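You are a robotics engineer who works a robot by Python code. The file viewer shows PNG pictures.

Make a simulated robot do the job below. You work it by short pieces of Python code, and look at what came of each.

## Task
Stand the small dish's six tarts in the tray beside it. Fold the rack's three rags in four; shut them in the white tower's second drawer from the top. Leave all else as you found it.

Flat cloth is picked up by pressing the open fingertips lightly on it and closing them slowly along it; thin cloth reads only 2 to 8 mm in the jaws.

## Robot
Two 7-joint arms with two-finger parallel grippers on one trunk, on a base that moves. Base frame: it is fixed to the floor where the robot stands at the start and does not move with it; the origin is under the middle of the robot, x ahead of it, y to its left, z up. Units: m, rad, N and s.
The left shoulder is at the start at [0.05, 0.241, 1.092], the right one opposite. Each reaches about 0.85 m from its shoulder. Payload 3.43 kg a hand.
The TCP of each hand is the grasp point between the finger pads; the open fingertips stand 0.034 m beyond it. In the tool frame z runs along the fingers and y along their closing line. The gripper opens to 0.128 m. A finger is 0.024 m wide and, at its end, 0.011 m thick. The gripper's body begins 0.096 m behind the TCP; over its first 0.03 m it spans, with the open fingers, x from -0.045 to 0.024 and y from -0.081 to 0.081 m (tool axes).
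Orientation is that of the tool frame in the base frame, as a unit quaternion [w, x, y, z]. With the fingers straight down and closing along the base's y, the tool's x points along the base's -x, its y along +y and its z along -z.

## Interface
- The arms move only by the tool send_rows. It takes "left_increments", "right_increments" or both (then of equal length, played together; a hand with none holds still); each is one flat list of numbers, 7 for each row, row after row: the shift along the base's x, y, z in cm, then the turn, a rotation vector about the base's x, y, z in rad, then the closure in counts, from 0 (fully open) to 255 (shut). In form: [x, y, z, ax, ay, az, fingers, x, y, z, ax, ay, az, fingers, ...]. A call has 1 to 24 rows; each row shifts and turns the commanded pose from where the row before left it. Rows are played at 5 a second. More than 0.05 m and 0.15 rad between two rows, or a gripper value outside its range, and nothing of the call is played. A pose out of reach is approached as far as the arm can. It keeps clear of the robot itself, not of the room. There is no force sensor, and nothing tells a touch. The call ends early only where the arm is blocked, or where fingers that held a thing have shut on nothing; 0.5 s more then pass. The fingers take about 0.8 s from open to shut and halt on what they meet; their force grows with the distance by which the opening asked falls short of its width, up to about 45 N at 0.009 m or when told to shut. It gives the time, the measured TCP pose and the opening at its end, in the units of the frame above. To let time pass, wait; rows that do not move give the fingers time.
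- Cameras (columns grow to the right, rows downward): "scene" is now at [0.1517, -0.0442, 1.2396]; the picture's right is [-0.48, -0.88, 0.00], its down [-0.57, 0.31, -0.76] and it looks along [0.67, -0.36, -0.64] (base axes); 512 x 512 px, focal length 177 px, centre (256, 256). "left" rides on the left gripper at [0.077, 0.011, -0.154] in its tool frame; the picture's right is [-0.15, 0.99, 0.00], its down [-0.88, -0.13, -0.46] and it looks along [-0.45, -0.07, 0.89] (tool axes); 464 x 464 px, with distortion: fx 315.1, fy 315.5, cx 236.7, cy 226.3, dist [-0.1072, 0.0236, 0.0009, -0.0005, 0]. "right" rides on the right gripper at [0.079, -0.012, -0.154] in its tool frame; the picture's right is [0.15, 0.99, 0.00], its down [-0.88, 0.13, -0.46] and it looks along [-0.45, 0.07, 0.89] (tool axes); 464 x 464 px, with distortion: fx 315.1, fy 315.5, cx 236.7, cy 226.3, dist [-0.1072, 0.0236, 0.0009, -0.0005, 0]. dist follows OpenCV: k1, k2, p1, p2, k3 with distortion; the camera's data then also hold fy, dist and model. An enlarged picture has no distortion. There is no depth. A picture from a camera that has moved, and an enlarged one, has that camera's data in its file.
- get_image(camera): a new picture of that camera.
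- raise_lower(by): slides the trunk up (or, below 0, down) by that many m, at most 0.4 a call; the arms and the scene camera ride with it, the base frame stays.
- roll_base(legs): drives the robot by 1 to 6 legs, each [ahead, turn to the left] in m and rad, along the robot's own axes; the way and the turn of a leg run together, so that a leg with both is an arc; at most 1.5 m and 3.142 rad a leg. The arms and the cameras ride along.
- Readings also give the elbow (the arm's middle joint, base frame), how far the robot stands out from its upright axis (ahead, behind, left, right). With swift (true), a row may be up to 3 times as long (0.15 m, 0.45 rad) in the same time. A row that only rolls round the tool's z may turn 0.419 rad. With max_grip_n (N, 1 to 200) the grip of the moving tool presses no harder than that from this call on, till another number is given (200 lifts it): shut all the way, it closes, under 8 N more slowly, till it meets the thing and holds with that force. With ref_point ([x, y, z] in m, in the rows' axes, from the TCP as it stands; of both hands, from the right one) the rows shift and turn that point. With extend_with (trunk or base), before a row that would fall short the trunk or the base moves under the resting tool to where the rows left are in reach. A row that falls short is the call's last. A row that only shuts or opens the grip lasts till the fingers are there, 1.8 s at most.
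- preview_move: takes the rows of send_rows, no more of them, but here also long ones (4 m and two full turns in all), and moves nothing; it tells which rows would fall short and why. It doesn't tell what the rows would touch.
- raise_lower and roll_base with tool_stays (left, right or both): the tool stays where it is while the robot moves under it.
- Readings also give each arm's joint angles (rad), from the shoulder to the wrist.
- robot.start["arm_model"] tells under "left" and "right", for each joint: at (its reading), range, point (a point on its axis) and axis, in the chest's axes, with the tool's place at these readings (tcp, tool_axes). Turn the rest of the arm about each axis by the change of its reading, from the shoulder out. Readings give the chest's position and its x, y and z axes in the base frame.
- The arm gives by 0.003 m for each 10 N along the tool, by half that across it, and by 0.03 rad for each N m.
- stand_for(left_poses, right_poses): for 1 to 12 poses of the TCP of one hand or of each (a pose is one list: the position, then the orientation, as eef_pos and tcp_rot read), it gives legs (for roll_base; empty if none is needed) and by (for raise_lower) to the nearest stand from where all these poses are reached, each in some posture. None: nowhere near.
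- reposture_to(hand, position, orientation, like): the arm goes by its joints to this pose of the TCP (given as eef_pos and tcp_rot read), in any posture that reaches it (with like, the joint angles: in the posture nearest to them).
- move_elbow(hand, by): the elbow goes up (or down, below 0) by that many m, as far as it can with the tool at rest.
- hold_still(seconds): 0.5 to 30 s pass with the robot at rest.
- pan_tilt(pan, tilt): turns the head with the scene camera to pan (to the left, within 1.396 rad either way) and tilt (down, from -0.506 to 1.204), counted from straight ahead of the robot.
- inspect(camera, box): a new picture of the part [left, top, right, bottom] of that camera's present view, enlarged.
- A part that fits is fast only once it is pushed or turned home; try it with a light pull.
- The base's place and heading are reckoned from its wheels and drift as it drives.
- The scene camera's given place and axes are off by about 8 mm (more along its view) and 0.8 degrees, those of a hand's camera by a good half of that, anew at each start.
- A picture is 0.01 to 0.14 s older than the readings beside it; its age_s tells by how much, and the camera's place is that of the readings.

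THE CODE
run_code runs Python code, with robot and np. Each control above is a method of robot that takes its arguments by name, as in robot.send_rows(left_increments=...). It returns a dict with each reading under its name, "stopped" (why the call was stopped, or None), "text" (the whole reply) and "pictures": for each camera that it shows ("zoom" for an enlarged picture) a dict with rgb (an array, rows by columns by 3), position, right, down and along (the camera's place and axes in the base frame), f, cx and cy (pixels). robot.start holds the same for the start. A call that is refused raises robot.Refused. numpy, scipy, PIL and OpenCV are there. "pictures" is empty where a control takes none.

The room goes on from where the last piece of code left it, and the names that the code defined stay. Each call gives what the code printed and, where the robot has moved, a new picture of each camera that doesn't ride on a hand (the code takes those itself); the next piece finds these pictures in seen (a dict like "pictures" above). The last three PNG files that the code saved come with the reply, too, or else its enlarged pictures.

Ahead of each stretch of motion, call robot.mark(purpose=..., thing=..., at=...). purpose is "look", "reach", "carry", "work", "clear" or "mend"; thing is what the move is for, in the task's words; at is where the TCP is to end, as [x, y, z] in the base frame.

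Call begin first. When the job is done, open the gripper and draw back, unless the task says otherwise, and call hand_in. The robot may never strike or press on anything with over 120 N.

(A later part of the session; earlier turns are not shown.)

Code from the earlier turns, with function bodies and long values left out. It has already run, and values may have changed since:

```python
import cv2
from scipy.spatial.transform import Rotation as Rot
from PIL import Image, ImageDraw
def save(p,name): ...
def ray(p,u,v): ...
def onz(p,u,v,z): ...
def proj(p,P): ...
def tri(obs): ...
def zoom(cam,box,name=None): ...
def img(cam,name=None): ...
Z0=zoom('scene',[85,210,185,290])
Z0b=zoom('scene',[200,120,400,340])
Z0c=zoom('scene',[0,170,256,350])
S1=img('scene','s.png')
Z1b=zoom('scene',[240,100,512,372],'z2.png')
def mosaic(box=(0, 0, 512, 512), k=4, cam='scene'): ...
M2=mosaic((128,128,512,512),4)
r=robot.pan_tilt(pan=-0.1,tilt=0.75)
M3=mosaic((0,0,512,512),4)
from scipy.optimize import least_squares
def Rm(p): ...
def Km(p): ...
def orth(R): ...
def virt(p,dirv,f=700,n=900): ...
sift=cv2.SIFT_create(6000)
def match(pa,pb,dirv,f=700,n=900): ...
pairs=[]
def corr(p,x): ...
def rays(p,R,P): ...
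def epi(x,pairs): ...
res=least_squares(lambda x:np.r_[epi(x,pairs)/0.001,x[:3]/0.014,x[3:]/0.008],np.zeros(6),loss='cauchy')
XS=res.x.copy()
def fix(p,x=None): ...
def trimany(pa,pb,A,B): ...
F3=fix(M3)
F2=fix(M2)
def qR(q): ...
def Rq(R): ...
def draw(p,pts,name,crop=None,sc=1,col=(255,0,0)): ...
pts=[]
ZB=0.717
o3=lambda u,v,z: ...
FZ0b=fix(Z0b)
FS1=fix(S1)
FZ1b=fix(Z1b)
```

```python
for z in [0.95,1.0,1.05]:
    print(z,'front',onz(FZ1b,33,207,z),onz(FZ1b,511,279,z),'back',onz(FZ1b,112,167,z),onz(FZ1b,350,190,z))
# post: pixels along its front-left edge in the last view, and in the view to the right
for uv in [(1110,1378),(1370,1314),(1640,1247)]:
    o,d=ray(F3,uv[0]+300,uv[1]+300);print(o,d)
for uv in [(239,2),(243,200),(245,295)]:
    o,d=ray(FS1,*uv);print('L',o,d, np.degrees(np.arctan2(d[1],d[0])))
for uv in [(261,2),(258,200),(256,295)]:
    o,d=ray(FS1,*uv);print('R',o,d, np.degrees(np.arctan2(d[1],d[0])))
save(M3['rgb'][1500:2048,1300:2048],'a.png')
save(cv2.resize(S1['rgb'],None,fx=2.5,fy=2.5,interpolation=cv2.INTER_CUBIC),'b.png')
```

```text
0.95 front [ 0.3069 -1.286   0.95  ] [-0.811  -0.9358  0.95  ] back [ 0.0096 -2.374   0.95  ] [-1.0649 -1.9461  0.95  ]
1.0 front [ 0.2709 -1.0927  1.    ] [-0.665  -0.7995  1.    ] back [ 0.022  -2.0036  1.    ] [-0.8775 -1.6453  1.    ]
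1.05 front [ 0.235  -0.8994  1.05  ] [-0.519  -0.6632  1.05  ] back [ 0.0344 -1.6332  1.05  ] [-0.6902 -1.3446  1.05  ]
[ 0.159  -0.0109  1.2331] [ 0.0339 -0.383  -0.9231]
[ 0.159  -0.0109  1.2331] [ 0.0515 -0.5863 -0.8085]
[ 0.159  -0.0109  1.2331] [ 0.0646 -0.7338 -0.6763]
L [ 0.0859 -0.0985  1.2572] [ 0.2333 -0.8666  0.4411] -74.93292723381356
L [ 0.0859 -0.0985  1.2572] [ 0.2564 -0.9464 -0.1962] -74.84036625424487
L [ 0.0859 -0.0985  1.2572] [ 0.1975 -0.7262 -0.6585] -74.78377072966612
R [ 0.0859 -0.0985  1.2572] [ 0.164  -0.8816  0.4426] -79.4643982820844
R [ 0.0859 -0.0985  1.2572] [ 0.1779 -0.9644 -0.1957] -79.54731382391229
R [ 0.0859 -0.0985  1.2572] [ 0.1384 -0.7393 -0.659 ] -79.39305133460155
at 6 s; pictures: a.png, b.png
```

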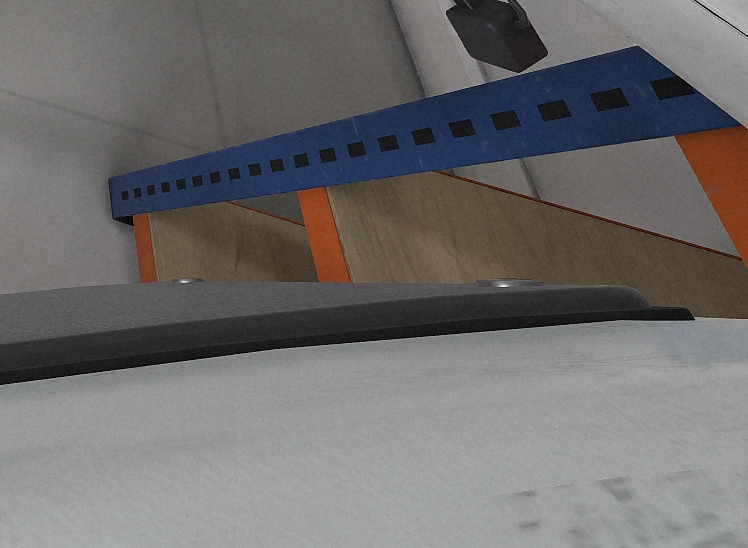

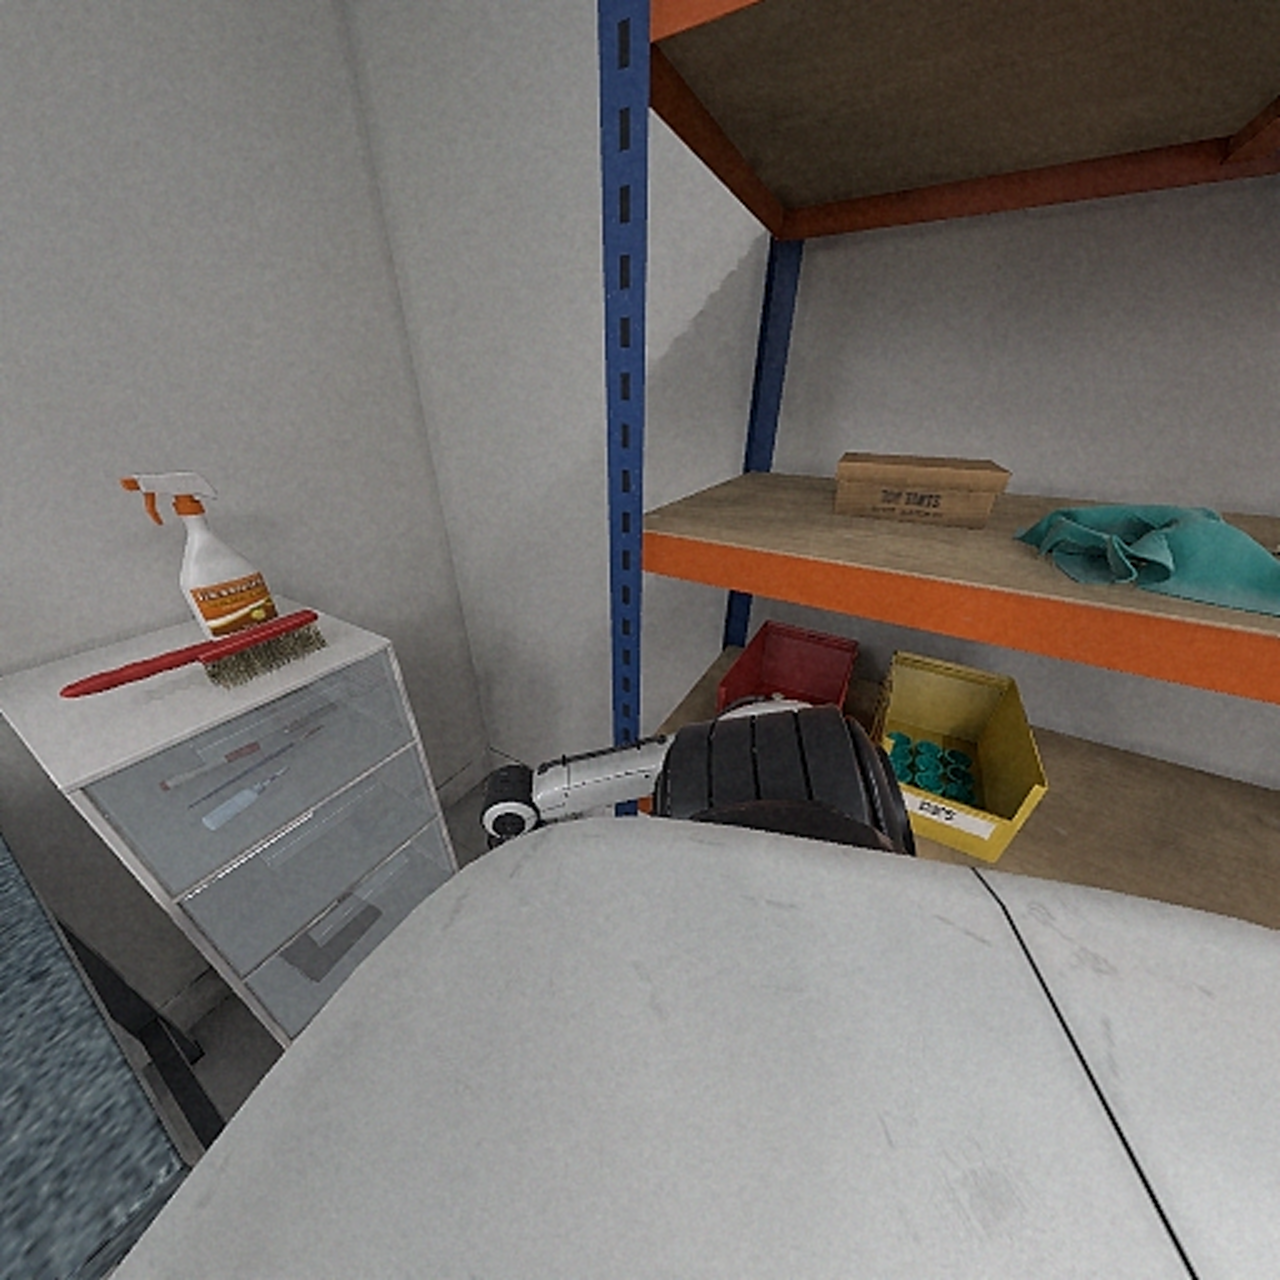

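```python
L0=img('left');R0=img('right')
TH=np.radians(-18.75)
RR=Rot.from_euler('z',TH).as_matrix()
def toR(P): return np.array(P)@RR     # base frame -> room frame (u,v,z)
def toB(P): return np.array(P)@RR.T
print({k:v for k,v in L0.items() if k!='rgb'})
print('leg foot',toR(onz(L0,223,186,0)),toR(onz(L0,238,187,0)),toR(onz(R0,326,207,0)))
print('cable',[toR(onz(L0,*uv,0)) for uv in [(372,195),(410,155),(460,145),(385,290)]])
print('cable',[toR(o3(*uv,0)) for uv in [(548,880),(490,940),(490,1130),(360,1205),(290,1187)]])
print('wheel tops',onz(L0,205,55,0.08),onz(L0,107,55,0.08),onz(L0,325,35,0.08),onz(L0,420,20,0.08))
print('heater',toR(o3(362,778,ZB)),toR(o3(438,680,ZB)),toR(o3(262,757,ZB)))
print('blue bin',toR(onz(F2,349,630,0)),toR(onz(F2,137,708,0)))
print('cabinet',toR(tri([(F3,300+562,300+443),(F2,987,415)])[0]),toR(tri([(F3,300+845,300+474),(F2,1420,593)])[0]),toR(tri([(F3,300+524,300+178),(F2,1094,162)])[0]))
a=zoom('left',[0,0,464,232],'a.png'); b=zoom('right',[232,0,464,232],'b.png')
```

```text
{'position': array([ 0.225 , -0.0382,  0.8221]), 'right': array([ 0.147 ,  0.9891, -0.0008]), 'down': array([ 0.8806, -0.1306,  0.4555]), 'along': array([ 0.4504, -0.0676, -0.8903]), 'f': 315.1, 'cx': 236.7, 'cy': 226.3, 'fy': 315.5, 'dist': array([-0.1072,  0.0236,  0.0009, -0.0005,  0.    ]), 'model': 'radial', 'age_s': 0.075}
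leg foot [0.5234 0.0513 0.    ] [0.5189 0.0925 0.    ] [0.5259 0.0355 0.    ]
cable [array([0.4718, 0.4717, 0.    ]), array([ 0.3405,  0.5356, -0.    ]), array([0.284 , 0.6668, 0.    ]), array([ 0.7864,  0.6458, -0.    ])]
cable [array([0.8815, 0.5855, 0.    ]), array([0.7287, 0.6359, 0.    ]), array([0.4289, 0.4792, 0.    ]), array([0.291 , 0.6163, 0.    ]), array([0.2854, 0.7309, 0.    ])]
wheel tops [ 0.1863 -0.101   0.08  ] [ 0.1497 -0.3098  0.08  ] [0.1823 0.1549 0.08  ] [0.1743 0.3595 0.08  ]
heater [0.5222 0.4934 0.717 ] [0.6746 0.5005 0.717 ] [0.5221 0.6071 0.717 ]
blue bin [0.4262 1.4071 0.    ] [-0.0589  1.4047  0.    ]
cabinet [1.0869 0.5122 0.8261] [1.1126 0.1067 0.815 ] [1.1417 0.5383 1.1225]
at 6 s; pictures: a.png, b.png
```

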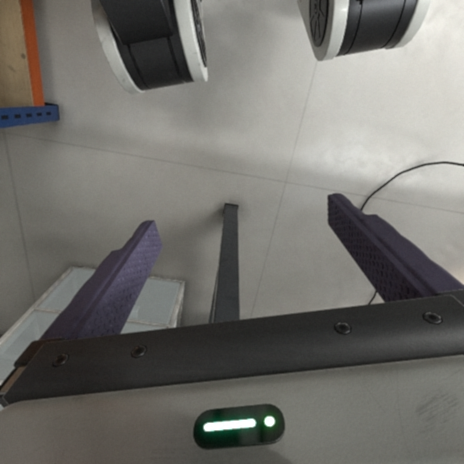

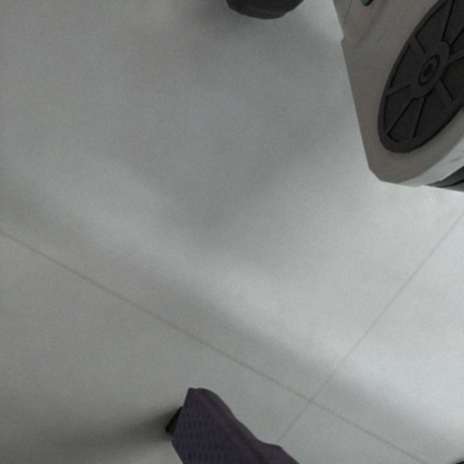

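```python
print('right knee inner',tri([(F3,300+792,300+1410),(L0,205,52)]))
print('right knee outer',tri([(F3,300+915,300+1395),(L0,108,60)]))
print('left knee inner',tri([(F3,300+610,300+1428),(L0,325,35)]))
print('wheel',onz(b,262,17,0.06),onz(b,230,5,0.06),onz(b,302,0,0.06))
# stand for the tarts
def Rtool(yaw,tilt=0,flip=False):
    # fingers down, tilted so that they point toward heading 'yaw' (base frame) by 'tilt'
    R=np.diag([-1.,1,-1])
    if flip: R=R@np.diag([-1.,-1,1])
    return Rot.from_euler('z',yaw).as_matrix()@Rot.from_euler('y',-tilt).as_matrix()@R
poses=[list(toB([u,v,0.77]))+Rq(Rtool(TH)) for u,v in [(0.92,0.3),(0.9,0.56),(0.78,0.5)]]
print(robot.stand_for(left_poses=poses)['text'])
print(toR(onz(F3,300+556,300+605,0.732)),toR(onz(F3,300+657,300+619,0.732)),toR(onz(F3,300+673,300+578,0.732)),toR(onz(F3,300+578,300+568,0.732)))
for uv in [(443,611),(466,590),(486,567),(484,621),(506,595),(526,573)]:
    print(toR(o3(*uv,0.752)))
```

```text
right knee inner (array([ 0.195 , -0.0821,  0.3214]), [0.002277081356882356, 0.0022770813568823473])
right knee outer (array([ 0.1914, -0.1752,  0.447 ]), [0.0008618772579935824, 0.0008618772579935616])
left knee inner (array([0.1968, 0.0797, 0.3642]), [0.0022136926882799363, 0.0022136926882799237])
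wheel [ 0.0419 -0.1885  0.06  ] [ 0.0373 -0.2238  0.06  ] [ 0.0228 -0.1535  0.06  ]
legs: [[0.0, 0.464], [0.3354, 0.0], [0.0, -1.511]]
by: -0.1
[0.8275 0.4223 0.732 ] [0.8308 0.2911 0.732 ] [0.9251 0.2997 0.732 ] [0.9163 0.4299 0.732 ]
[0.7549 0.5307 0.752 ]
[0.8027 0.5271 0.752 ]
[0.8579 0.5293 0.752 ]
[0.7487 0.4742 0.752 ]
[0.8051 0.4747 0.752 ]
[0.8577 0.4734 0.752 ]
at 6 s; pictures: scene
```

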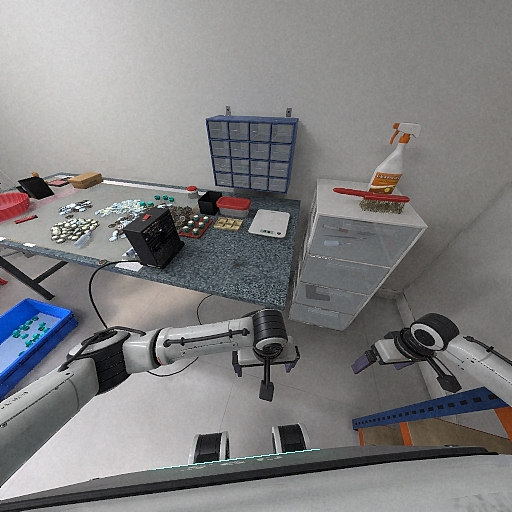

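```python
AM=robot.start['arm_model']
def fk(h,q):
    m=AM[h];R=np.eye(3);t=np.zeros(3);pts=[];axs=[]
    for i in range(7):
        p=np.array(m['point'][i]);a=np.array(m['axis'][i]);a=a/np.linalg.norm(a)
        pts.append(R@p+t);axs.append(R@a)
        Ri=Rot.from_rotvec(a*(q[i]-m['at'][i])).as_matrix()
        t=R@(p-Ri@p)+t;R=R@Ri
    return R@np.array(m['tcp'])+t,R@orth(np.array(m['tool_axes']).T),np.array(pts),np.array(axs)
for h in AM:
    p,R,pts,ax=fk(h,np.zeros(7));print(h,p,R,pts,ax,sep='\n')
pv=robot.preview_move(right_increments=[0,20,0,0,0,0,0, 0,0,25,0,0,0,0])
print(pv)
print('heater top corners')
for a,b_ in [((191,613),(611,451)),((231,628),(659,480)),((375,534),(772,441)),((318,528),(727,420))]:
    X,e=tri([(F3,300+a[0],300+a[1]),(F2,*b_)]);print(toR(X),e, toR(o3(*a,0.885)),toR(onz(F2,*b_,0.885)))
```

```text
left
[ 0.05   0.241 -0.846]
[[-1.     -0.      0.0001]
 [-0.      1.      0.    ]
 [-0.0001  0.     -1.    ]]
[[ 0.05    0.1768  0.    ]
 [ 0.05    0.2412  0.    ]
 [ 0.05    0.2411 -0.093 ]
 [ 0.07    0.2412 -0.31  ]
 [ 0.05    0.2412 -0.406 ]
 [ 0.05    0.2412 -0.61  ]
 [ 0.0499  0.2411 -0.665 ]]
[[ 0.     -1.      0.    ]
 [ 1.      0.      0.    ]
 [-0.     -0.0001  1.    ]
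 [ 0.0001 -1.     -0.0001]
 [-0.0001 -0.      1.    ]
 [ 0.0002 -1.     -0.    ]
 [-0.0001 -0.      1.    ]]
right
[ 0.0501 -0.2411 -0.846 ]
[[-1.     -0.      0.0001]
 [-0.      1.     -0.    ]
 [-0.0001 -0.     -1.    ]]
[[ 0.05   -0.1767  0.    ]
 [ 0.05   -0.2411  0.    ]
 [ 0.05   -0.2412 -0.093 ]
 [ 0.07   -0.2411 -0.31  ]
 [ 0.05   -0.2411 -0.406 ]
 [ 0.05   -0.2411 -0.61  ]
 [ 0.0501 -0.2411 -0.665 ]]
[[ 0.     -1.      0.    ]
 [-1.      0.      0.0001]
 [-0.0001  0.     -1.    ]
 [-0.0001 -1.     -0.    ]
 [ 0.      0.     -1.    ]
 [-0.0001 -1.      0.    ]
 [ 0.0001 -0.     -1.    ]]
{'stopped': None, 'text': 'every row is in reach', 'every row is in reach': '', 'pictures': {}}
heater top corners
[0.5362 0.6064 0.88  ] [0.0007137116178728787, 0.000713711617872821] [0.5318 0.5994 0.885 ] [0.5294 0.5987 0.885 ]
[0.4323 0.4256 0.9724] [0.001870904043792277, 0.0018709040437923704] [0.5221 0.5511 0.885 ] [0.536  0.5308 0.885 ]
[0.7094 0.546  0.8735] [4.675471122741152e-06, 4.67547112222477e-06] [0.6917 0.5298 0.885 ] [0.6913 0.5324 0.885 ]
[0.6988 0.6035 0.8767] [0.0009237354917487332, 0.0009237354917486838] [0.6878 0.5918 0.885 ] [0.6841 0.5913 0.885 ]
at 6 s; pictures: scene
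```

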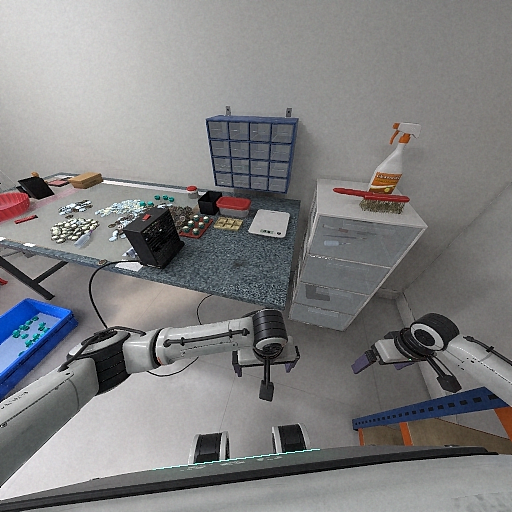

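```python
ST={}
def upd(r):
    for k,v in r.items():
        if k not in('pictures','text'): ST[k]=v
    return r
upd(r)
def pose(h): return np.array(ST[h+'_eef_pos'],float),qR(ST[h+'_tcp_rot'])
def joints(h): return np.array(ST[h+'_joint angles'],float)
def chest(): return np.array(ST['chest position'],float),orth(np.array(ST['chest axes'],float).T)
def brief(r=None):
    if r is not None: print('stopped:',r.get('stopped'),' t',r.get('time'))
    for h in('left','right'):
        p,R=pose(h);print(h,'uvz',toR(p),'z-axis',toR(R[:,2]).round(3),'y-axis',toR(R[:,1]).round(3),'w',ST[h+'_width'],'elbow',toR(ST[h+'_elbow']).round(3),'q',joints(h))
    x,y,a=ST['robot x, y, heading'];print('base uv',toR([x,y,0])[:2],'head',round(np.degrees(a-TH),1),'chest z',ST['chest position'][2],'out',ST['stands out'])
def jac(h,q):
    p,R,pts,ax=fk(h,q);return p,R,np.r_[np.cross(ax,p-pts).T,ax.T],pts
def ik(h,P,R,q0,ch=None,it=60,elbow=None,we=0.05):
    c,C=chest() if ch is None else ch
    P=C.T@(P-c);R=C.T@R;q=np.array(q0,float);lim=np.array(AM[h]['range'])
    for _ in range(it):
        p,Rr,J,pts=jac(h,q);e=np.r_[P-p,0.3*Rot.from_matrix(R@Rr.T).as_rotvec()];J=J.copy();J[3:]*=0.3
        Ji=J.T@np.linalg.inv(J@J.T+1e-5*np.eye(6));dq=Ji@e
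        if elbow is not None:
            _,_,pts,ax=fk(h,q);Je=np.zeros((3,7));Je[:,:3]=np.cross(ax[:3],pts[3]-pts[:3]).T
            dq+=(np.eye(7)-Ji@J)@Je.T@(C.T@(elbow-c)-pts[3])*(8 if _<it-10 else 0)
        n=abs(dq).max()
        if n>0.2:dq*=0.2/n
        q=np.clip(q+dq,lim[:,0]+.02,lim[:,1]-.02)
        if n<1e-5 and elbow is None:break
    p,Rr,pts,ax=fk(h,q)
    return q,np.linalg.norm(P-p)+0.3*np.linalg.norm(Rot.from_matrix(R@Rr.T).as_rotvec()),pts@C.T+c
def plan(p0,R0,wps,v=0.04,w=0.12,n=None,blend=0.0,ease=True):
    """dense path through waypoints [(p,R)], corners rounded by blend; returns list of (p,R) per row"""
    P=[p0]+[np.array(x[0],float) for x in wps];Rs=[R0]
    for x in wps: Rs.append(Rs[-1] if x[1] is None else x[1])
    dp=[];dR=[]
    for i in range(len(P)-1):
        rv=Rot.from_matrix(Rs[i+1]@Rs[i].T).as_rotvec()
        m=max(2,int(max(np.linalg.norm(P[i+1]-P[i])/0.002,np.linalg.norm(rv)/0.006)))
        for s in np.arange(m)/m:
            dp.append(P[i]+s*(P[i+1]-P[i]));dR.append(Rot.from_rotvec(rv*s).as_matrix()@Rs[i])
    dp.append(P[-1]);dR.append(Rs[-1]);dp=np.array(dp)
    if blend>0:
        k=int(blend/0.002);cs=np.r_[np.zeros((1,3)),np.cumsum(dp,0)];N=len(dp)
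        kk=np.minimum(k,np.minimum(np.arange(N),N-1-np.arange(N)));I=np.arange(N)
        dp=(cs[I+kk+1]-cs[I-kk])/(2*kk+1)[:,None]
    RS=Rot.from_matrix(np.array(dR))
    c=np.r_[0,np.cumsum(np.maximum(np.linalg.norm(np.diff(dp,axis=0),axis=1)/v,(RS[1:]*RS[:-1].inv()).magnitude()/w)+1e-9)]
    if n is None: n=max(1,int(np.ceil(c[-1]-1e-3))+(1 if ease and c[-1]>1.5 else 0))
    wt=np.ones(n)
    if ease and n>2: wt[0]=wt[-1]=0.5
    s=np.cumsum(wt)/wt.sum()*c[-1];out=[]
    for x in s:
        f=np.interp(x,c,np.arange(len(c)));i=min(int(f),len(c)-2);a=f-i
        out.append((dp[i]*(1-a)+dp[i+1]*a,(Rot.from_rotvec((RS[i+1]*RS[i].inv()).as_rotvec()*a)*RS[i]).as_matrix()))
    return out
def sim(h,path,q=None,ch=None,show=True):
    q=joints(h) if q is None else q
    for i,x in enumerate(path):
        q,e,pts=ik(h,x[0],x[1],q,ch)
        if show: print(i,'tcp',toR(x[0]).round(3),'elb',toR(pts[3]).round(3),'wr',toR(pts[5]).round(3),q.round(2),round(e,4))
    return q
pr,Rr=pose('right');pl,Rl=pose('left')
pathR=plan(pr,Rr,[([0.30,-0.30,0.66],Rtool(0.15,0.25)),([0.42,-0.17,0.92],Rtool(0.3,1.1))],blend=0.04)
sim('right',pathR)
pathL=plan(pl,Rl,[([0.33,0.02,0.80],Rtool(-0.2,0)),([0.40,0.16,0.95],Rtool(-0.35,0.2))],blend=0.04)
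sim('left',pathL)
```

```text
0 tcp [ 0.402 -0.276  0.628] elb [ 0.164 -0.467  0.918] wr [ 0.393 -0.279  0.864] [-0.37  0.96 -0.07  2.02  0.83 -1.4   0.38] 0.0
1 tcp [ 0.393 -0.241  0.641] elb [ 0.156 -0.464  0.913] wr [ 0.366 -0.253  0.875] [-0.39  0.94 -0.1   2.14  0.74 -1.38  0.44] 0.0
2 tcp [ 0.386 -0.206  0.656] elb [ 0.151 -0.459  0.905] wr [ 0.342 -0.228  0.886] [-0.39  0.9  -0.14  2.25  0.63 -1.37  0.48] 0.0
3 tcp [ 0.387 -0.176  0.68 ] elb [ 0.147 -0.455  0.899] wr [ 0.323 -0.211  0.905] [-0.39  0.88 -0.16  2.35  0.56 -1.36  0.51] 0.0
4 tcp [ 0.395 -0.155  0.712] elb [ 0.147 -0.454  0.898] wr [ 0.312 -0.204  0.927] [-0.38  0.87 -0.14  2.43  0.52 -1.35  0.54] 0.0
5 tcp [ 0.404 -0.135  0.744] elb [ 0.15  -0.45   0.894] wr [ 0.305 -0.198  0.946] [-0.36  0.86 -0.13  2.49  0.48 -1.35  0.55] 0.0084
6 tcp [ 0.413 -0.116  0.776] elb [ 0.155 -0.445  0.888] wr [ 0.309 -0.195  0.951] [-0.32  0.84 -0.13  2.49  0.45 -1.34  0.56] 0.0527
7 tcp [ 0.421 -0.096  0.808] elb [ 0.161 -0.438  0.881] wr [ 0.313 -0.19   0.958] [-0.27  0.82 -0.14  2.49  0.41 -1.34  0.57] 0.0905
8 tcp [ 0.43  -0.076  0.84 ] elb [ 0.17  -0.428  0.873] wr [ 0.317 -0.183  0.965] [-0.21  0.8  -0.17  2.49  0.37 -1.33  0.58] 0.1203
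9 tcp [ 0.439 -0.056  0.872] elb [ 0.182 -0.415  0.864] wr [ 0.321 -0.172  0.974] [-0.13  0.76 -0.21  2.49  0.32 -1.33  0.57] 0.1401
10 tcp [ 0.448 -0.036  0.904] elb [ 0.198 -0.399  0.854] wr [ 0.324 -0.159  0.984] [-0.04  0.72 -0.25  2.49  0.28 -1.33  0.57] 0.1484
11 tcp [ 0.452 -0.026  0.92 ] elb [ 0.206 -0.389  0.849] wr [ 0.325 -0.151  0.99 ] [ 0.    0.69 -0.28  2.49  0.25 -1.32  0.56] 0.1479
0 tcp [0.301 0.06  0.684] elb [0.185 0.335 0.887] wr [0.301 0.06  0.92 ] [ 0.84  0.12 -1.44  1.77  0.86 -1.72  1.53] 0.0
1 tcp [0.303 0.078 0.716] elb [0.19  0.351 0.9  ] wr [0.303 0.078 0.952] [ 0.89  0.16 -1.39  1.86  0.93 -1.78  1.49] 0.0
2 tcp [0.304 0.096 0.748] elb [0.194 0.367 0.914] wr [0.304 0.096 0.984] [ 0.94  0.2  -1.34  1.93  1.01 -1.84  1.45] 0.0
3 tcp [0.305 0.114 0.78 ] elb [0.197 0.381 0.929] wr [0.305 0.114 1.016] [ 0.99  0.24 -1.28  1.98  1.09 -1.89  1.4 ] 0.0
4 tcp [0.308 0.136 0.809] elb [0.196 0.398 0.944] wr [0.305 0.136 1.045] [ 1.04  0.3  -1.22  2.03  1.16 -1.94  1.36] 0.0
5 tcp [0.311 0.162 0.835] elb [0.191 0.418 0.959] wr [0.3   0.161 1.071] [ 1.08  0.36 -1.16  2.09  1.21 -1.96  1.31] 0.0
6 tcp [0.315 0.188 0.861] elb [0.182 0.438 0.973] wr [0.296 0.188 1.096] [ 1.12  0.44 -1.09  2.13  1.26 -1.98  1.25] 0.0
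7 tcp [0.318 0.214 0.886] elb [0.172 0.457 0.99 ] wr [0.291 0.214 1.121] [ 1.16  0.51 -1.03  2.16  1.32 -1.99  1.18] 0.0
8 tcp [0.322 0.241 0.912] elb [0.159 0.475 1.007] wr [0.287 0.241 1.145] [ 1.21  0.59 -0.98  2.17  1.37 -1.99  1.1 ] 0.0
9 tcp [0.326 0.267 0.937] elb [0.145 0.491 1.023] wr [0.283 0.268 1.169] [ 1.25  0.66 -0.92  2.16  1.42 -1.99  1.01] 0.0
10 tcp [0.327 0.28  0.95 ] elb [0.138 0.498 1.03 ] wr [0.281 0.281 1.181] [ 1.27  0.69 -0.89  2.15  1.45 -1.99  0.96] 0.0
at 6 s; pictures: none, as the robot has not moved
```

```python
BOX={'bench':([0.477,0.02,0.685],[1.26,2.0,0.717]),'leg':([0.52,0.05,0],[0.56,0.095,0.69]),
'heater':([0.53,0.535,0.717],[0.705,0.61,0.888]),'heaterfoot':([0.52,0.493,0.717],[0.70,0.61,0.74]),
'tower':([0.828,-0.435,0],[1.25,-0.048,0.88]),'spray':([0.87,-0.42,0.88],[1.1,-0.1,1.16]),'cabinet':([1.09,0.10,0.81],[1.26,0.54,1.13]),
'post':([0.325,-0.47,0],[0.368,-0.425,1.9]),'shelf':([-1.0,-0.86,1.10],[0.365,-0.43,1.146]),'shelfup':([-1.0,-0.86,1.46],[0.365,-0.43,1.51]),'shelflow':([-1.0,-0.86,0.0],[0.365,-0.43,0.79]),
'scale':([0.82,0.06,0.717],[1.03,0.245,0.737]),'wall':([-2,-1.2,0],[2,-0.868,2.5])}
def gripper_pts(h,w=0.128):
    P=[]
    for sy in(-1,1):
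        for z in np.linspace(0.034,-0.096,8):
            th=0.011 if z>0.0 else 0.02
            for x in(-0.012,0.012):
                for y in(w/2,w/2+th): P.append([x,sy*y,z])
    for x in np.linspace(-0.045,0.024,4):
        for y in np.linspace(-0.081,0.081,9):
            for z in(-0.096,-0.126):P.append([x,y,z])
    cy=0.011 if h=='left' else -0.012
    for x in(0.062,0.1):
        for y in(-.016,.016):
            for z in(-0.142,-0.19):P.append([x,cy+y,z])
    return np.array(P)
def armspheres(h,q,ch,w=0.128):
    c,C=ch;p,R,pts,_=fk(h,q);S=[]
    for a,b_,ra,rb,nm in[(pts[1],pts[3],.07,.058,'upper'),(pts[3],pts[5],.058,.045,'fore'),(pts[5],p-R[:,2]*0.15,.052,.045,'wrist')]:
        for s in np.linspace(0,1,9):S.append((a+s*(b_-a),ra+s*(rb-ra),nm))
    for g in gripper_pts(h,w):S.append((p+R@g,0,'finger' if g[2]>-0.09 and g[0]<0.05 else('cam' if g[0]>0.05 else 'body')))
    return np.array([s[0] for s in S])@C.T+c,np.array([s[1] for s in S]),[h[0]+'.'+s[2] for s in S]
def bodyspheres(ch):
    c,C=ch;S=[([0.13,y,0.4-c[2]],0.085,'knee') for y in(-.12,.12)]+[([0,y,0.72-c[2]],0.13,'hip') for y in(-.07,.07)]+[([0.02,y,0.0],0.15,'chest') for y in(-.06,.06)]+[([0,y,0.1-c[2]],0.1,'wheel') for y in(-.16,.16)]+[([-0.16,y,0.2-c[2]],0.12,'back') for y in(-.08,.08)]+[([0.07,0,0.2],0.12,'head')]
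    return np.array([s[0] for s in S])@C.T+c,np.array([s[1] for s in S]),[s[2] for s in S]
def clear(sph,skip=(),acc=None):
    P,rad,nm=sph;P=toR(P);acc={} if acc is None else acc;nm=np.array(nm)
    for k,(lo,hi) in BOX.items():
        D=np.maximum(np.array(lo)-P,P-np.array(hi));d=np.linalg.norm(np.maximum(D,0),axis=1)+np.minimum(D.max(1),0)-rad
        for n_ in set(nm):
            if (k,n_.split('.')[-1]) in skip: continue
            m=d[nm==n_].min();acc[(k,n_)]=min(acc.get((k,n_),9),m)
    return acc
def worst(acc,n=5): return [(k[0],str(k[1]),round(float(v),3)) for k,v in sorted(acc.items(),key=lambda x:x[1])[:n]]
def drive(x,y,a,legs,step=0.05):
    out=[(x,y,a)]
    for d,t in legs:
        m=int(max(abs(d)/0.02,abs(t)/step))+1
        for _ in range(m):
            a+=t/m/2;x+=d/m*np.cos(a);y+=d/m*np.sin(a);a+=t/m/2;out.append((x,y,a))
    return out
def chat(x,y,a,z=None): return np.array([x,y,ST['chest position'][2] if z is None else z]),Rot.from_euler('z',a).as_matrix()
def checkdrive(legs,ql,qr,z=None,start=None):
    acc={}
    x,y,a=ST['robot x, y, heading'] if start is None else start
    for s in drive(x,y,a,legs):
        ch=chat(*s,z);clear(armspheres('left',ql,ch),acc=acc);clear(armspheres('right',qr,ch),acc=acc);clear(bodyspheres(ch),acc=acc)
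    print('end',toR([s[0],s[1],0])[:2],np.degrees(s[2]-TH),worst(acc));return s
print(worst(clear(armspheres('right',joints('right'),chest()))))
q1,e,pts=ik('right',pr,Rr,joints('right'),elbow=np.array([0.0,-0.32,0.8]));print(q1,e,pts[3],worst(clear(armspheres('right',q1,chest()))))
pathR=plan(pr,Rr,[([0.36,-0.32,0.70],Rtool(0.0,0.4)),([0.48,-0.27,0.92],Rtool(0.0,1.1))],blend=0.04)
qr=sim('right',pathR,q1)
pathL=plan(pl,Rl,[([0.33,0.02,0.80],Rtool(-0.3,0)),([0.45,0.14,0.96],Rtool(-0.52,0.15))],blend=0.04)
ql=sim('left',pathL)
for legs in [[[0,0.5],[0.374,0],[0,-1.09]],[[0.08,0.75],[0.31,-0.4],[0,-0.94]],[[0.0,0.85],[0.385,-0.75],[0,-0.69]]]:
    checkdrive(legs,ql,qr)
```

```text
[('post', 'r.fore', 0.007), ('shelflow', 'r.fore', 0.057), ('post', 'r.body', 0.062), ('shelf', 'r.upper', 0.067), ('shelflow', 'r.body', 0.068)]
Traceback (most recent call last):
  File "code17", line 54, in <module>
    q1,e,pts=ik('right',pr,Rr,joints('right'),elbow=np.array([0.0,-0.32,0.8]));print(q1,e,pts[3],worst(clear(armspheres('right',q1,chest()))))
             ~~^^^^^^^^^^^^^^^^^^^^^^^^^^^^^^^^^^^^^^^^^^^^^^^^^^^^^^^^^^^^^^^
  File "code16", line 25, in ik
    dq+=(np.eye(7)-Ji@J)@Je.T@(C.T@(elbow-c)-pts[3])*(8 if _<it-10 else 0)
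                                                           ^^^^^^^
ValueError: The truth value of an array with more than one element is ambiguous. Use a.any() or a.all()
at 6 s; pictures: none, as the robot has not moved
```

```python
def ik(h,P,R,q0,ch=None,it=60,elbow=None):
    c,C=chest() if ch is None else ch
    P=C.T@(np.array(P)-c);R=C.T@R;q=np.array(q0,float);lim=np.array(AM[h]['range'])
    for k in range(it):
        p,Rr,pts,ax=fk(h,q);J=np.r_[np.cross(ax,p-pts).T,0.3*ax.T]
        e=np.r_[P-p,0.3*Rot.from_matrix(R@Rr.T).as_rotvec()]
        for rep in range(3):
            Ji=J.T@np.linalg.inv(J@J.T+1e-5*np.eye(6));dq=Ji@e
            if elbow is not None and k<it-10:
                Je=np.zeros((3,7));Je[:,:3]=np.cross(ax[:3],pts[3]-pts[:3]).T
                dq+=(np.eye(7)-Ji@J)@Je.T@(C.T@(elbow-c)-pts[3])*8
            bad=((q>=lim[:,1]-.021)&(dq>1e-9))|((q<=lim[:,0]+.021)&(dq<-1e-9))
            if not bad.any():break
            J=J.copy();J[:,bad]=0
        n=abs(dq).max()
        if n>0.2:dq*=0.2/n
        q=np.clip(q+dq,lim[:,0]+.02,lim[:,1]-.02)
        if n<1e-5 and elbow is None:break
    p,Rr,pts,ax=fk(h,q)
    return q,np.linalg.norm(P-p)+0.3*np.linalg.norm(Rot.from_matrix(R@Rr.T).as_rotvec()),pts@C.T+c
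def sim(h,path,q=None,ch=None,show=True,skip=(),w=0.128):
    q=joints(h) if q is None else q;acc={};me=0
    for i,x in enumerate(path):
        q,e,pts=ik(h,x[0],x[1],q,ch);clear(armspheres(h,q,chest() if ch is None else ch,w),skip,acc);me=max(me,e)
        if show: print(i,'tcp',toR(x[0]).round(3),'elb',toR(pts[3]).round(3),'wr',toR(pts[5]).round(3),q.round(2),round(e,4))
    print(h,'err',round(me,4),'q',q.round(2),'elb',toR(pts[3]).round(3),worst(acc))
    return q
q1,e,pts=ik('right',pr,Rr,joints('right'),elbow=np.array([0.0,-0.36,0.8]));print(q1,e,pts[3],worst(clear(armspheres('right',q1,chest()))))
pathR=plan(pr,Rr,[([0.36,-0.32,0.70],Rtool(0.0,0.4)),([0.48,-0.27,0.92],Rtool(0.0,1.1))],blend=0.04)
qr=sim('right',pathR,q1)
pathL=plan(pl,Rl,[([0.33,0.02,0.80],Rtool(-0.3,0)),([0.45,0.14,0.96],Rtool(-0.52,0.15))],blend=0.04)
ql=sim('left',pathL)
for legs in [[[0,0.5],[0.374,0],[0,-1.09]],[[0.08,0.75],[0.31,-0.4],[0,-0.94]],[[0.0,0.85],[0.385,-0.75],[0,-0.69]]]:
    checkdrive(legs,ql,qr)
```

```text
[-0.246   0.3593  0.3237  1.9555  0.4201 -1.7996 -0.1533] 2.0739929244256275e-16 [-0.0017 -0.3561  0.8076] [('shelflow', 'r.fore', 0.036), ('shelflow', 'r.upper', 0.036), ('post', 'r.body', 0.063), ('shelflow', 'r.body', 0.069), ('post', 'r.fore', 0.069)]
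0 tcp [ 0.412 -0.279  0.633] elb [ 0.109 -0.332  0.805] wr [ 0.399 -0.282  0.869] [-0.25  0.34  0.32  2.01  0.41 -1.79 -0.13] 0.0
1 tcp [ 0.422 -0.248  0.655] elb [ 0.102 -0.32   0.801] wr [ 0.384 -0.261  0.888] [-0.25  0.29  0.3   2.12  0.39 -1.76 -0.09] 0.0
2 tcp [ 0.433 -0.218  0.678] elb [ 0.097 -0.307  0.797] wr [ 0.37  -0.239  0.904] [-0.25  0.25  0.26  2.21  0.35 -1.71 -0.06] 0.0
3 tcp [ 0.445 -0.192  0.703] elb [ 0.095 -0.296  0.794] wr [ 0.358 -0.221  0.921] [-0.25  0.21  0.22  2.29  0.3  -1.67 -0.03] 0.0
4 tcp [ 0.459 -0.174  0.735] elb [ 0.101 -0.288  0.791] wr [ 0.35  -0.211  0.941] [-0.22  0.19  0.21  2.35  0.28 -1.64 -0.01] 0.0
5 tcp [ 0.474 -0.161  0.769] elb [ 0.11  -0.281  0.789] wr [ 0.345 -0.204  0.961] [-0.18  0.18  0.2   2.41  0.27 -1.63  0.01] 0.0
6 tcp [ 0.489 -0.147  0.802] elb [ 0.122 -0.273  0.787] wr [ 0.341 -0.198  0.979] [-0.14  0.17  0.18  2.45  0.25 -1.6   0.02] 0.0
7 tcp [ 0.504 -0.134  0.836] elb [ 0.136 -0.265  0.786] wr [ 0.339 -0.19   0.995] [-0.09  0.16  0.16  2.48  0.22 -1.57  0.03] 0.0
8 tcp [ 0.519 -0.121  0.87 ] elb [ 0.155 -0.27   0.788] wr [ 0.34  -0.182  1.009] [-0.03  0.2   0.11  2.49  0.21 -1.53  0.09] 0.0015
9 tcp [ 0.534 -0.108  0.903] elb [ 0.181 -0.291  0.796] wr [ 0.343 -0.173  1.021] [ 0.03  0.3   0.04  2.49  0.19 -1.46  0.21] 0.0028
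10 tcp [ 0.541 -0.101  0.92 ] elb [ 0.196 -0.308  0.805] wr [ 0.344 -0.169  1.027] [ 0.06  0.38 -0.01  2.49  0.18 -1.42  0.3 ] 0.0019
right err 0.0028 q [ 0.06  0.38 -0.01  2.49  0.18 -1.42  0.3 ] elb [ 0.196 -0.308  0.805] [('shelflow', 'r.fore', 0.041), ('shelflow', 'r.upper', 0.041), ('post', 'r.body', 0.072), ('shelflow', 'r.body', 0.078), ('post', 'r.fore', 0.079)]
0 tcp [0.301 0.06  0.685] elb [0.186 0.336 0.888] wr [0.301 0.06  0.921] [ 0.84  0.12 -1.44  1.78  0.86 -1.72  1.51] 0.0
1 tcp [0.303 0.079 0.718] elb [0.191 0.353 0.902] wr [0.303 0.079 0.954] [ 0.9   0.17 -1.39  1.86  0.94 -1.78  1.45] 0.0
2 tcp [0.304 0.098 0.751] elb [0.195 0.369 0.918] wr [0.304 0.098 0.987] [ 0.96  0.21 -1.34  1.93  1.02 -1.84  1.39] 0.0
3 tcp [0.306 0.117 0.784] elb [0.199 0.385 0.936] wr [0.307 0.117 1.02 ] [ 1.01  0.25 -1.28  1.99  1.11 -1.89  1.31] 0.0
4 tcp [0.314 0.14  0.815] elb [0.199 0.402 0.953] wr [0.31  0.14  1.051] [ 1.07  0.31 -1.22  2.02  1.18 -1.92  1.24] 0.0
5 tcp [0.326 0.164 0.841] elb [0.196 0.419 0.969] wr [0.316 0.166 1.077] [ 1.12  0.36 -1.16  2.03  1.24 -1.94  1.15] 0.0
6 tcp [0.338 0.19  0.868] elb [0.191 0.435 0.986] wr [0.323 0.192 1.103] [ 1.17  0.42 -1.1   2.02  1.29 -1.95  1.06] 0.0
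7 tcp [0.35  0.215 0.894] elb [0.186 0.449 1.002] wr [0.33  0.218 1.129] [ 1.22  0.47 -1.05  2.    1.33 -1.97  0.95] 0.0
8 tcp [0.363 0.24  0.92 ] elb [0.18  0.461 1.017] wr [0.336 0.244 1.155] [ 1.26  0.51 -1.    1.96  1.37 -1.98  0.84] 0.0
9 tcp [0.375 0.265 0.947] elb [0.174 0.471 1.033] wr [0.343 0.271 1.181] [ 1.31  0.55 -0.96  1.91  1.4  -1.99  0.73] 0.0
10 tcp [0.381 0.277 0.96 ] elb [0.171 0.476 1.042] wr [0.347 0.284 1.193] [ 1.34  0.57 -0.94  1.88  1.42 -1.99  0.67] 0.0
left err 0.0 q [ 1.34  0.57 -0.94  1.88  1.42 -1.99  0.67] elb [0.171 0.476 1.042] [('bench', 'l.body', 0.129), ('bench', 'l.finger', 0.145), ('bench', 'l.wrist', 0.166), ('leg', 'l.body', 0.185), ('leg', 'l.finger', 0.194)]
end [0.2566 0.2746] -15.283693030770923 [('bench', 'r.fore', 0.03), ('bench', 'r.upper', 0.03), ('heater', 'l.finger', 0.037), ('bench', 'hip', 0.039), ('heater', 'r.finger', 0.045)]
end [0.26   0.2866] -15.283693030770872 [('bench', 'r.fore', 0.03), ('bench', 'r.upper', 0.03), ('heater', 'l.finger', 0.037), ('bench', 'hip', 0.043), ('tower', 'r.finger', 0.049)]
end [0.2648 0.2697] -15.283693030770896 [('tower', 'r.finger', 0.037), ('heater', 'l.finger', 0.037), ('bench', 'r.fore', 0.038), ('bench', 'r.upper', 0.038), ('leg', 'knee', 0.047)]
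at 6 s; pictures: none, as the robot has not moved
```

```python
CMD={}
def rows_from(p0,R0,path,grips):
    rows=[];p,R=p0,R0
    for (P,Rn),g in zip(path,grips):
        rows.append([*(100*(P-p)),*Rot.from_matrix(Rn@R.T).as_rotvec(),float(g)]);p,R=P,Rn
    return rows
GR={'left':0,'right':0}
def cnt(w): return float(np.clip(255*(1-w/0.128),0,255))
def run(paths,grips=None,**kw):
    """paths: {hand:[(p,R),...]}, grips: {hand: count or list}"""
    grips=grips or {};n=max(len(p) for p in paths.values());rows={}
    for h,path in paths.items():
        path=list(path)+[path[-1]]*(n-len(path))
        g=grips.get(h,GR[h]);g=[g]*n if np.isscalar(g) else list(g)+[g[-1]]*(n-len(g))
        rows[h]=rows_from(*pose(h),path,g);GR[h]=g[-1]
    for i in range(0,n,24):
        r=upd(robot.send_rows(**{h+'_increments':[float(x) for row in rows[h][i:i+24] for x in row] for h in rows},**kw))
        if r['stopped']: print('STOPPED',r['stopped']);break
    return r
robot.mark(purpose='clear',thing='the rack (right elbow out of it)',at=ST['right_eef_pos'])
r=upd(robot.move_elbow(hand='right',by=-0.11));brief(r)
print(worst(clear(armspheres('right',joints('right'),chest()))))
```

```text
stopped: None  t 6.9
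left uvz [0.3008 0.0505 0.668 ] z-axis [ 0.  0. -1.] y-axis [-0.323  0.946  0.   ] w 0.128 elbow [0.183 0.326 0.881] q [ 0.817  0.093 -1.461  1.724  0.829 -1.693  1.543]
right uvz [ 0.406  -0.2945  0.6222] z-axis [ 0.001 -0.002 -1.   ] y-axis [-0.323  0.946 -0.002] w 0.128 elbow [ 0.114 -0.352  0.814] q [-0.264  0.408  0.297  1.953  0.468 -1.777 -0.105]
base uv [0.0023 0.0004] head 18.5 chest z 1.0918 out [0.35, 0.28, 0.3, 0.49]
[('shelflow', 'r.fore', 0.024), ('shelflow', 'r.upper', 0.024), ('post', 'r.body', 0.062), ('post', 'r.fore', 0.063), ('shelflow', 'r.body', 0.067)]
at 7 s; pictures: scene
```

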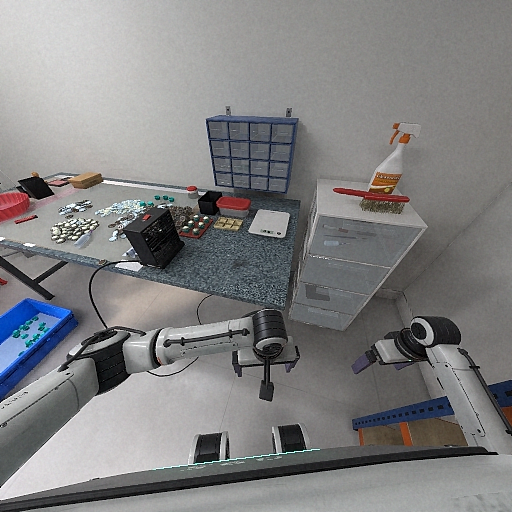

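```python
pr,Rr=pose('right');pl,Rl=pose('left')
pathR=plan(pr,Rr,[([0.37,-0.31,0.70],Rtool(0.0,0.4)),([0.49,-0.22,0.90],Rtool(0.1,1.0))],blend=0.04,n=14)
qr=sim('right',pathR,show=False)
pathL=plan(pl,Rl,[([0.34,0.06,0.80],Rtool(-0.2,0.05)),([0.40,0.34,0.96],Rtool(-0.436,0.3))],blend=0.04,n=14)
ql=sim('left',pathL)
for legs in [[[0.0,0.85],[0.38,-0.75],[0,-0.775]],[[0.0,0.95],[0.385,-0.93],[0,-0.69]]]:
    checkdrive(legs,ql,qr)
fl=lambda rows:[float(x) for row in rows for x in row]
print(robot.preview_move(left_increments=fl(rows_from(pl,Rl,pathL,[0]*14)),right_increments=fl(rows_from(pr,Rr,pathR,[0]*14)))['text'])
```

```text
right err 0.0 q [ 0.14  0.16 -0.07  2.43  0.13 -1.55  0.12] elb [ 0.2   -0.238  0.791] [('shelflow', 'r.fore', 0.028), ('shelflow', 'r.upper', 0.028), ('post', 'r.body', 0.07), ('post', 'r.fore', 0.071), ('bench', 'r.finger', 0.076)]
0 tcp [0.301 0.063 0.683] elb [0.183 0.338 0.887] wr [0.3   0.063 0.919] [ 0.84  0.13 -1.44  1.78  0.85 -1.72  1.53] 0.0
1 tcp [0.301 0.089 0.712] elb [0.184 0.362 0.9  ] wr [0.298 0.088 0.948] [ 0.88  0.2  -1.4   1.89  0.91 -1.77  1.49] 0.0
2 tcp [0.302 0.114 0.741] elb [0.182 0.385 0.914] wr [0.295 0.113 0.977] [ 0.93  0.27 -1.35  1.97  0.97 -1.81  1.44] 0.0
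3 tcp [0.302 0.14  0.77 ] elb [0.18  0.406 0.929] wr [0.293 0.138 1.006] [ 0.98  0.34 -1.29  2.05  1.05 -1.85  1.39] 0.0
4 tcp [0.302 0.167 0.797] elb [0.172 0.429 0.945] wr [0.29  0.166 1.032] [ 1.02  0.42 -1.23  2.11  1.12 -1.88  1.33] 0.0
5 tcp [0.299 0.199 0.819] elb [0.156 0.455 0.959] wr [0.28  0.198 1.054] [ 1.04  0.53 -1.17  2.19  1.17 -1.89  1.26] 0.0
6 tcp [0.295 0.233 0.837] elb [0.133 0.481 0.974] wr [0.269 0.232 1.072] [ 1.06  0.64 -1.11  2.25  1.23 -1.88  1.18] 0.0
7 tcp [0.291 0.266 0.856] elb [0.105 0.504 0.989] wr [0.259 0.266 1.09 ] [ 1.07  0.77 -1.04  2.29  1.28 -1.86  1.07] 0.0
8 tcp [0.287 0.3   0.875] elb [0.074 0.524 1.005] wr [0.248 0.301 1.108] [ 1.08  0.89 -0.96  2.31  1.34 -1.83  0.95] 0.0
9 tcp [0.283 0.333 0.894] elb [0.041 0.538 1.021] wr [0.237 0.335 1.125] [ 1.09  1.02 -0.89  2.31  1.41 -1.79  0.82] 0.0
10 tcp [0.279 0.367 0.913] elb [0.008 0.548 1.037] wr [0.226 0.37  1.143] [ 1.09  1.14 -0.82  2.28  1.47 -1.75  0.68] 0.0
11 tcp [0.275 0.4   0.932] elb [-0.023  0.552  1.052] wr [0.216 0.405 1.16 ] [ 1.08  1.25 -0.76  2.24  1.53 -1.71  0.52] 0.0
12 tcp [0.271 0.434 0.951] elb [-0.05   0.553  1.066] wr [0.205 0.441 1.177] [ 1.08  1.34 -0.71  2.18  1.59 -1.68  0.37] 0.0
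13 tcp [0.269 0.451 0.96 ] elb [-0.062  0.553  1.072] wr [0.2   0.458 1.185] [ 1.08  1.38 -0.69  2.14  1.62 -1.66  0.29] 0.0
left err 0.0 q [ 1.08  1.38 -0.69  2.14  1.62 -1.66  0.29] elb [-0.062  0.553  1.072] [('bench', 'l.body', 0.127), ('bench', 'l.finger', 0.143), ('bench', 'l.wrist', 0.166), ('leg', 'l.body', 0.183), ('leg', 'l.finger', 0.189)]
end [0.2614 0.2662] -20.15383428938288 [('bench', 'r.fore', 0.016), ('bench', 'r.upper', 0.016), ('heater', 'l.finger', 0.036), ('tower', 'r.finger', 0.043), ('leg', 'knee', 0.048)]
end [0.2588 0.2688] -19.867355391817448 [('bench', 'r.fore', 0.018), ('bench', 'r.upper', 0.018), ('heater', 'l.finger', 0.036), ('tower', 'r.finger', 0.046), ('leg', 'knee', 0.052)]
every row is in reach
at 7 s; pictures: scene
```

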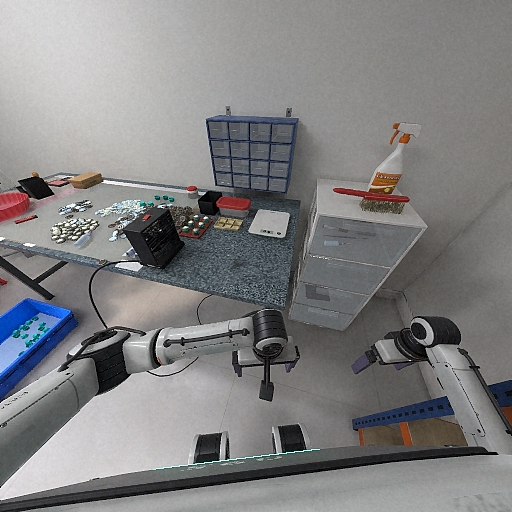

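```python
robot.mark(purpose='reach',thing="the small dish's six tarts",at=[0.40,0.34,0.96])
r=run({'left':pathL,'right':pathR},{'left':cnt(0.056),'right':0});brief(r)
for legs in [[[0.0,0.95],[0.375,-0.93],[0,-0.69]]]:
    checkdrive(legs,joints('left'),joints('right'))
    checkdrive(legs,joints('left'),joints('right'),z=1.13)
```

```text
stopped: None  t 10.2
left uvz [0.2695 0.4512 0.9609] z-axis [ 0.292 -0.032 -0.956] y-axis [0.109 0.994 0.   ] w 0.0558 elbow [-0.067  0.553  1.087] q [ 1.319  1.419 -0.96   2.138  1.653 -1.609  0.283]
right uvz [ 0.5353 -0.0503  0.9001] z-axis [ 0.765  0.348 -0.542] y-axis [-0.415  0.91   0.   ] w 0.128 elbow [ 0.201 -0.237  0.792] q [ 0.145  0.161 -0.075  2.426  0.131 -1.548  0.115]
base uv [0.0023 0.0004] head 18.5 chest z 1.092 out [0.53, 0.28, 0.61, 0.34]
end [0.2521 0.2619] -19.867355391817462 [('bench', 'r.fore', 0.019), ('bench', 'r.upper', 0.019), ('heater', 'l.finger', 0.037), ('tower', 'r.finger', 0.049), ('leg', 'knee', 0.054)]
end [0.2521 0.2619] -19.867355391817462 [('leg', 'knee', 0.054), ('bench', 'r.fore', 0.057), ('bench', 'r.upper', 0.057), ('tower', 'r.finger', 0.066), ('bench', 'hip', 0.071)]
at 10 s; pictures: scene
```

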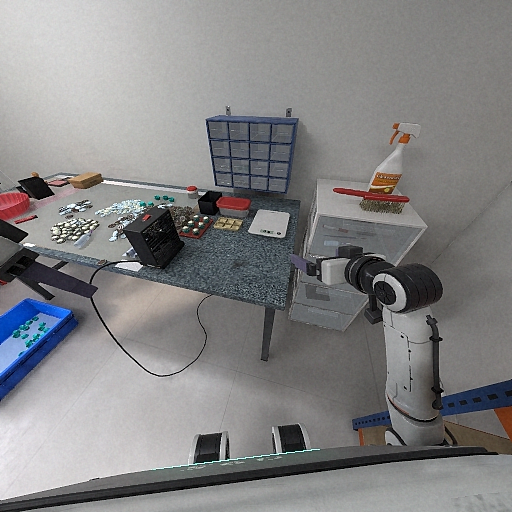

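```python
M4=mosaic((128,128,512,384),4); L4=img('left');R4=img('right','b.png')
ST4=dict(ST)
robot.mark(purpose='reach',thing="the small dish's six tarts",at=list(toB([0.745,0.45,1.0])))
r=upd(robot.raise_lower(by=0.04))
r=upd(robot.roll_base(legs=[[0.0,0.95],[0.378,-0.93],[0,-0.69]]));brief(r)
L5=img('left','a.png');R5=img('right','c.png')
```

```text
stopped: None  t 18.3
left uvz [0.7324 0.4597 1.0005] z-axis [ 0.219 -0.202 -0.955] y-axis [0.686 0.727 0.004] w 0.0558 elbow [0.525 0.745 1.127] q [ 1.33   1.421 -0.969  2.142  1.651 -1.606  0.284]
right uvz [ 0.641  -0.0997  0.9396] z-axis [ 0.821 -0.183 -0.54 ] y-axis [0.219 0.976 0.002] w 0.128 elbow [ 0.262 -0.046  0.831] q [ 0.143  0.157 -0.073  2.428  0.131 -1.55   0.112]
base uv [0.2463 0.2667] head -18.4 chest z 1.1312 out [0.53, 0.28, 0.61, 0.34]
at 18 s; pictures: scene, b.png, a.png, c.png
```

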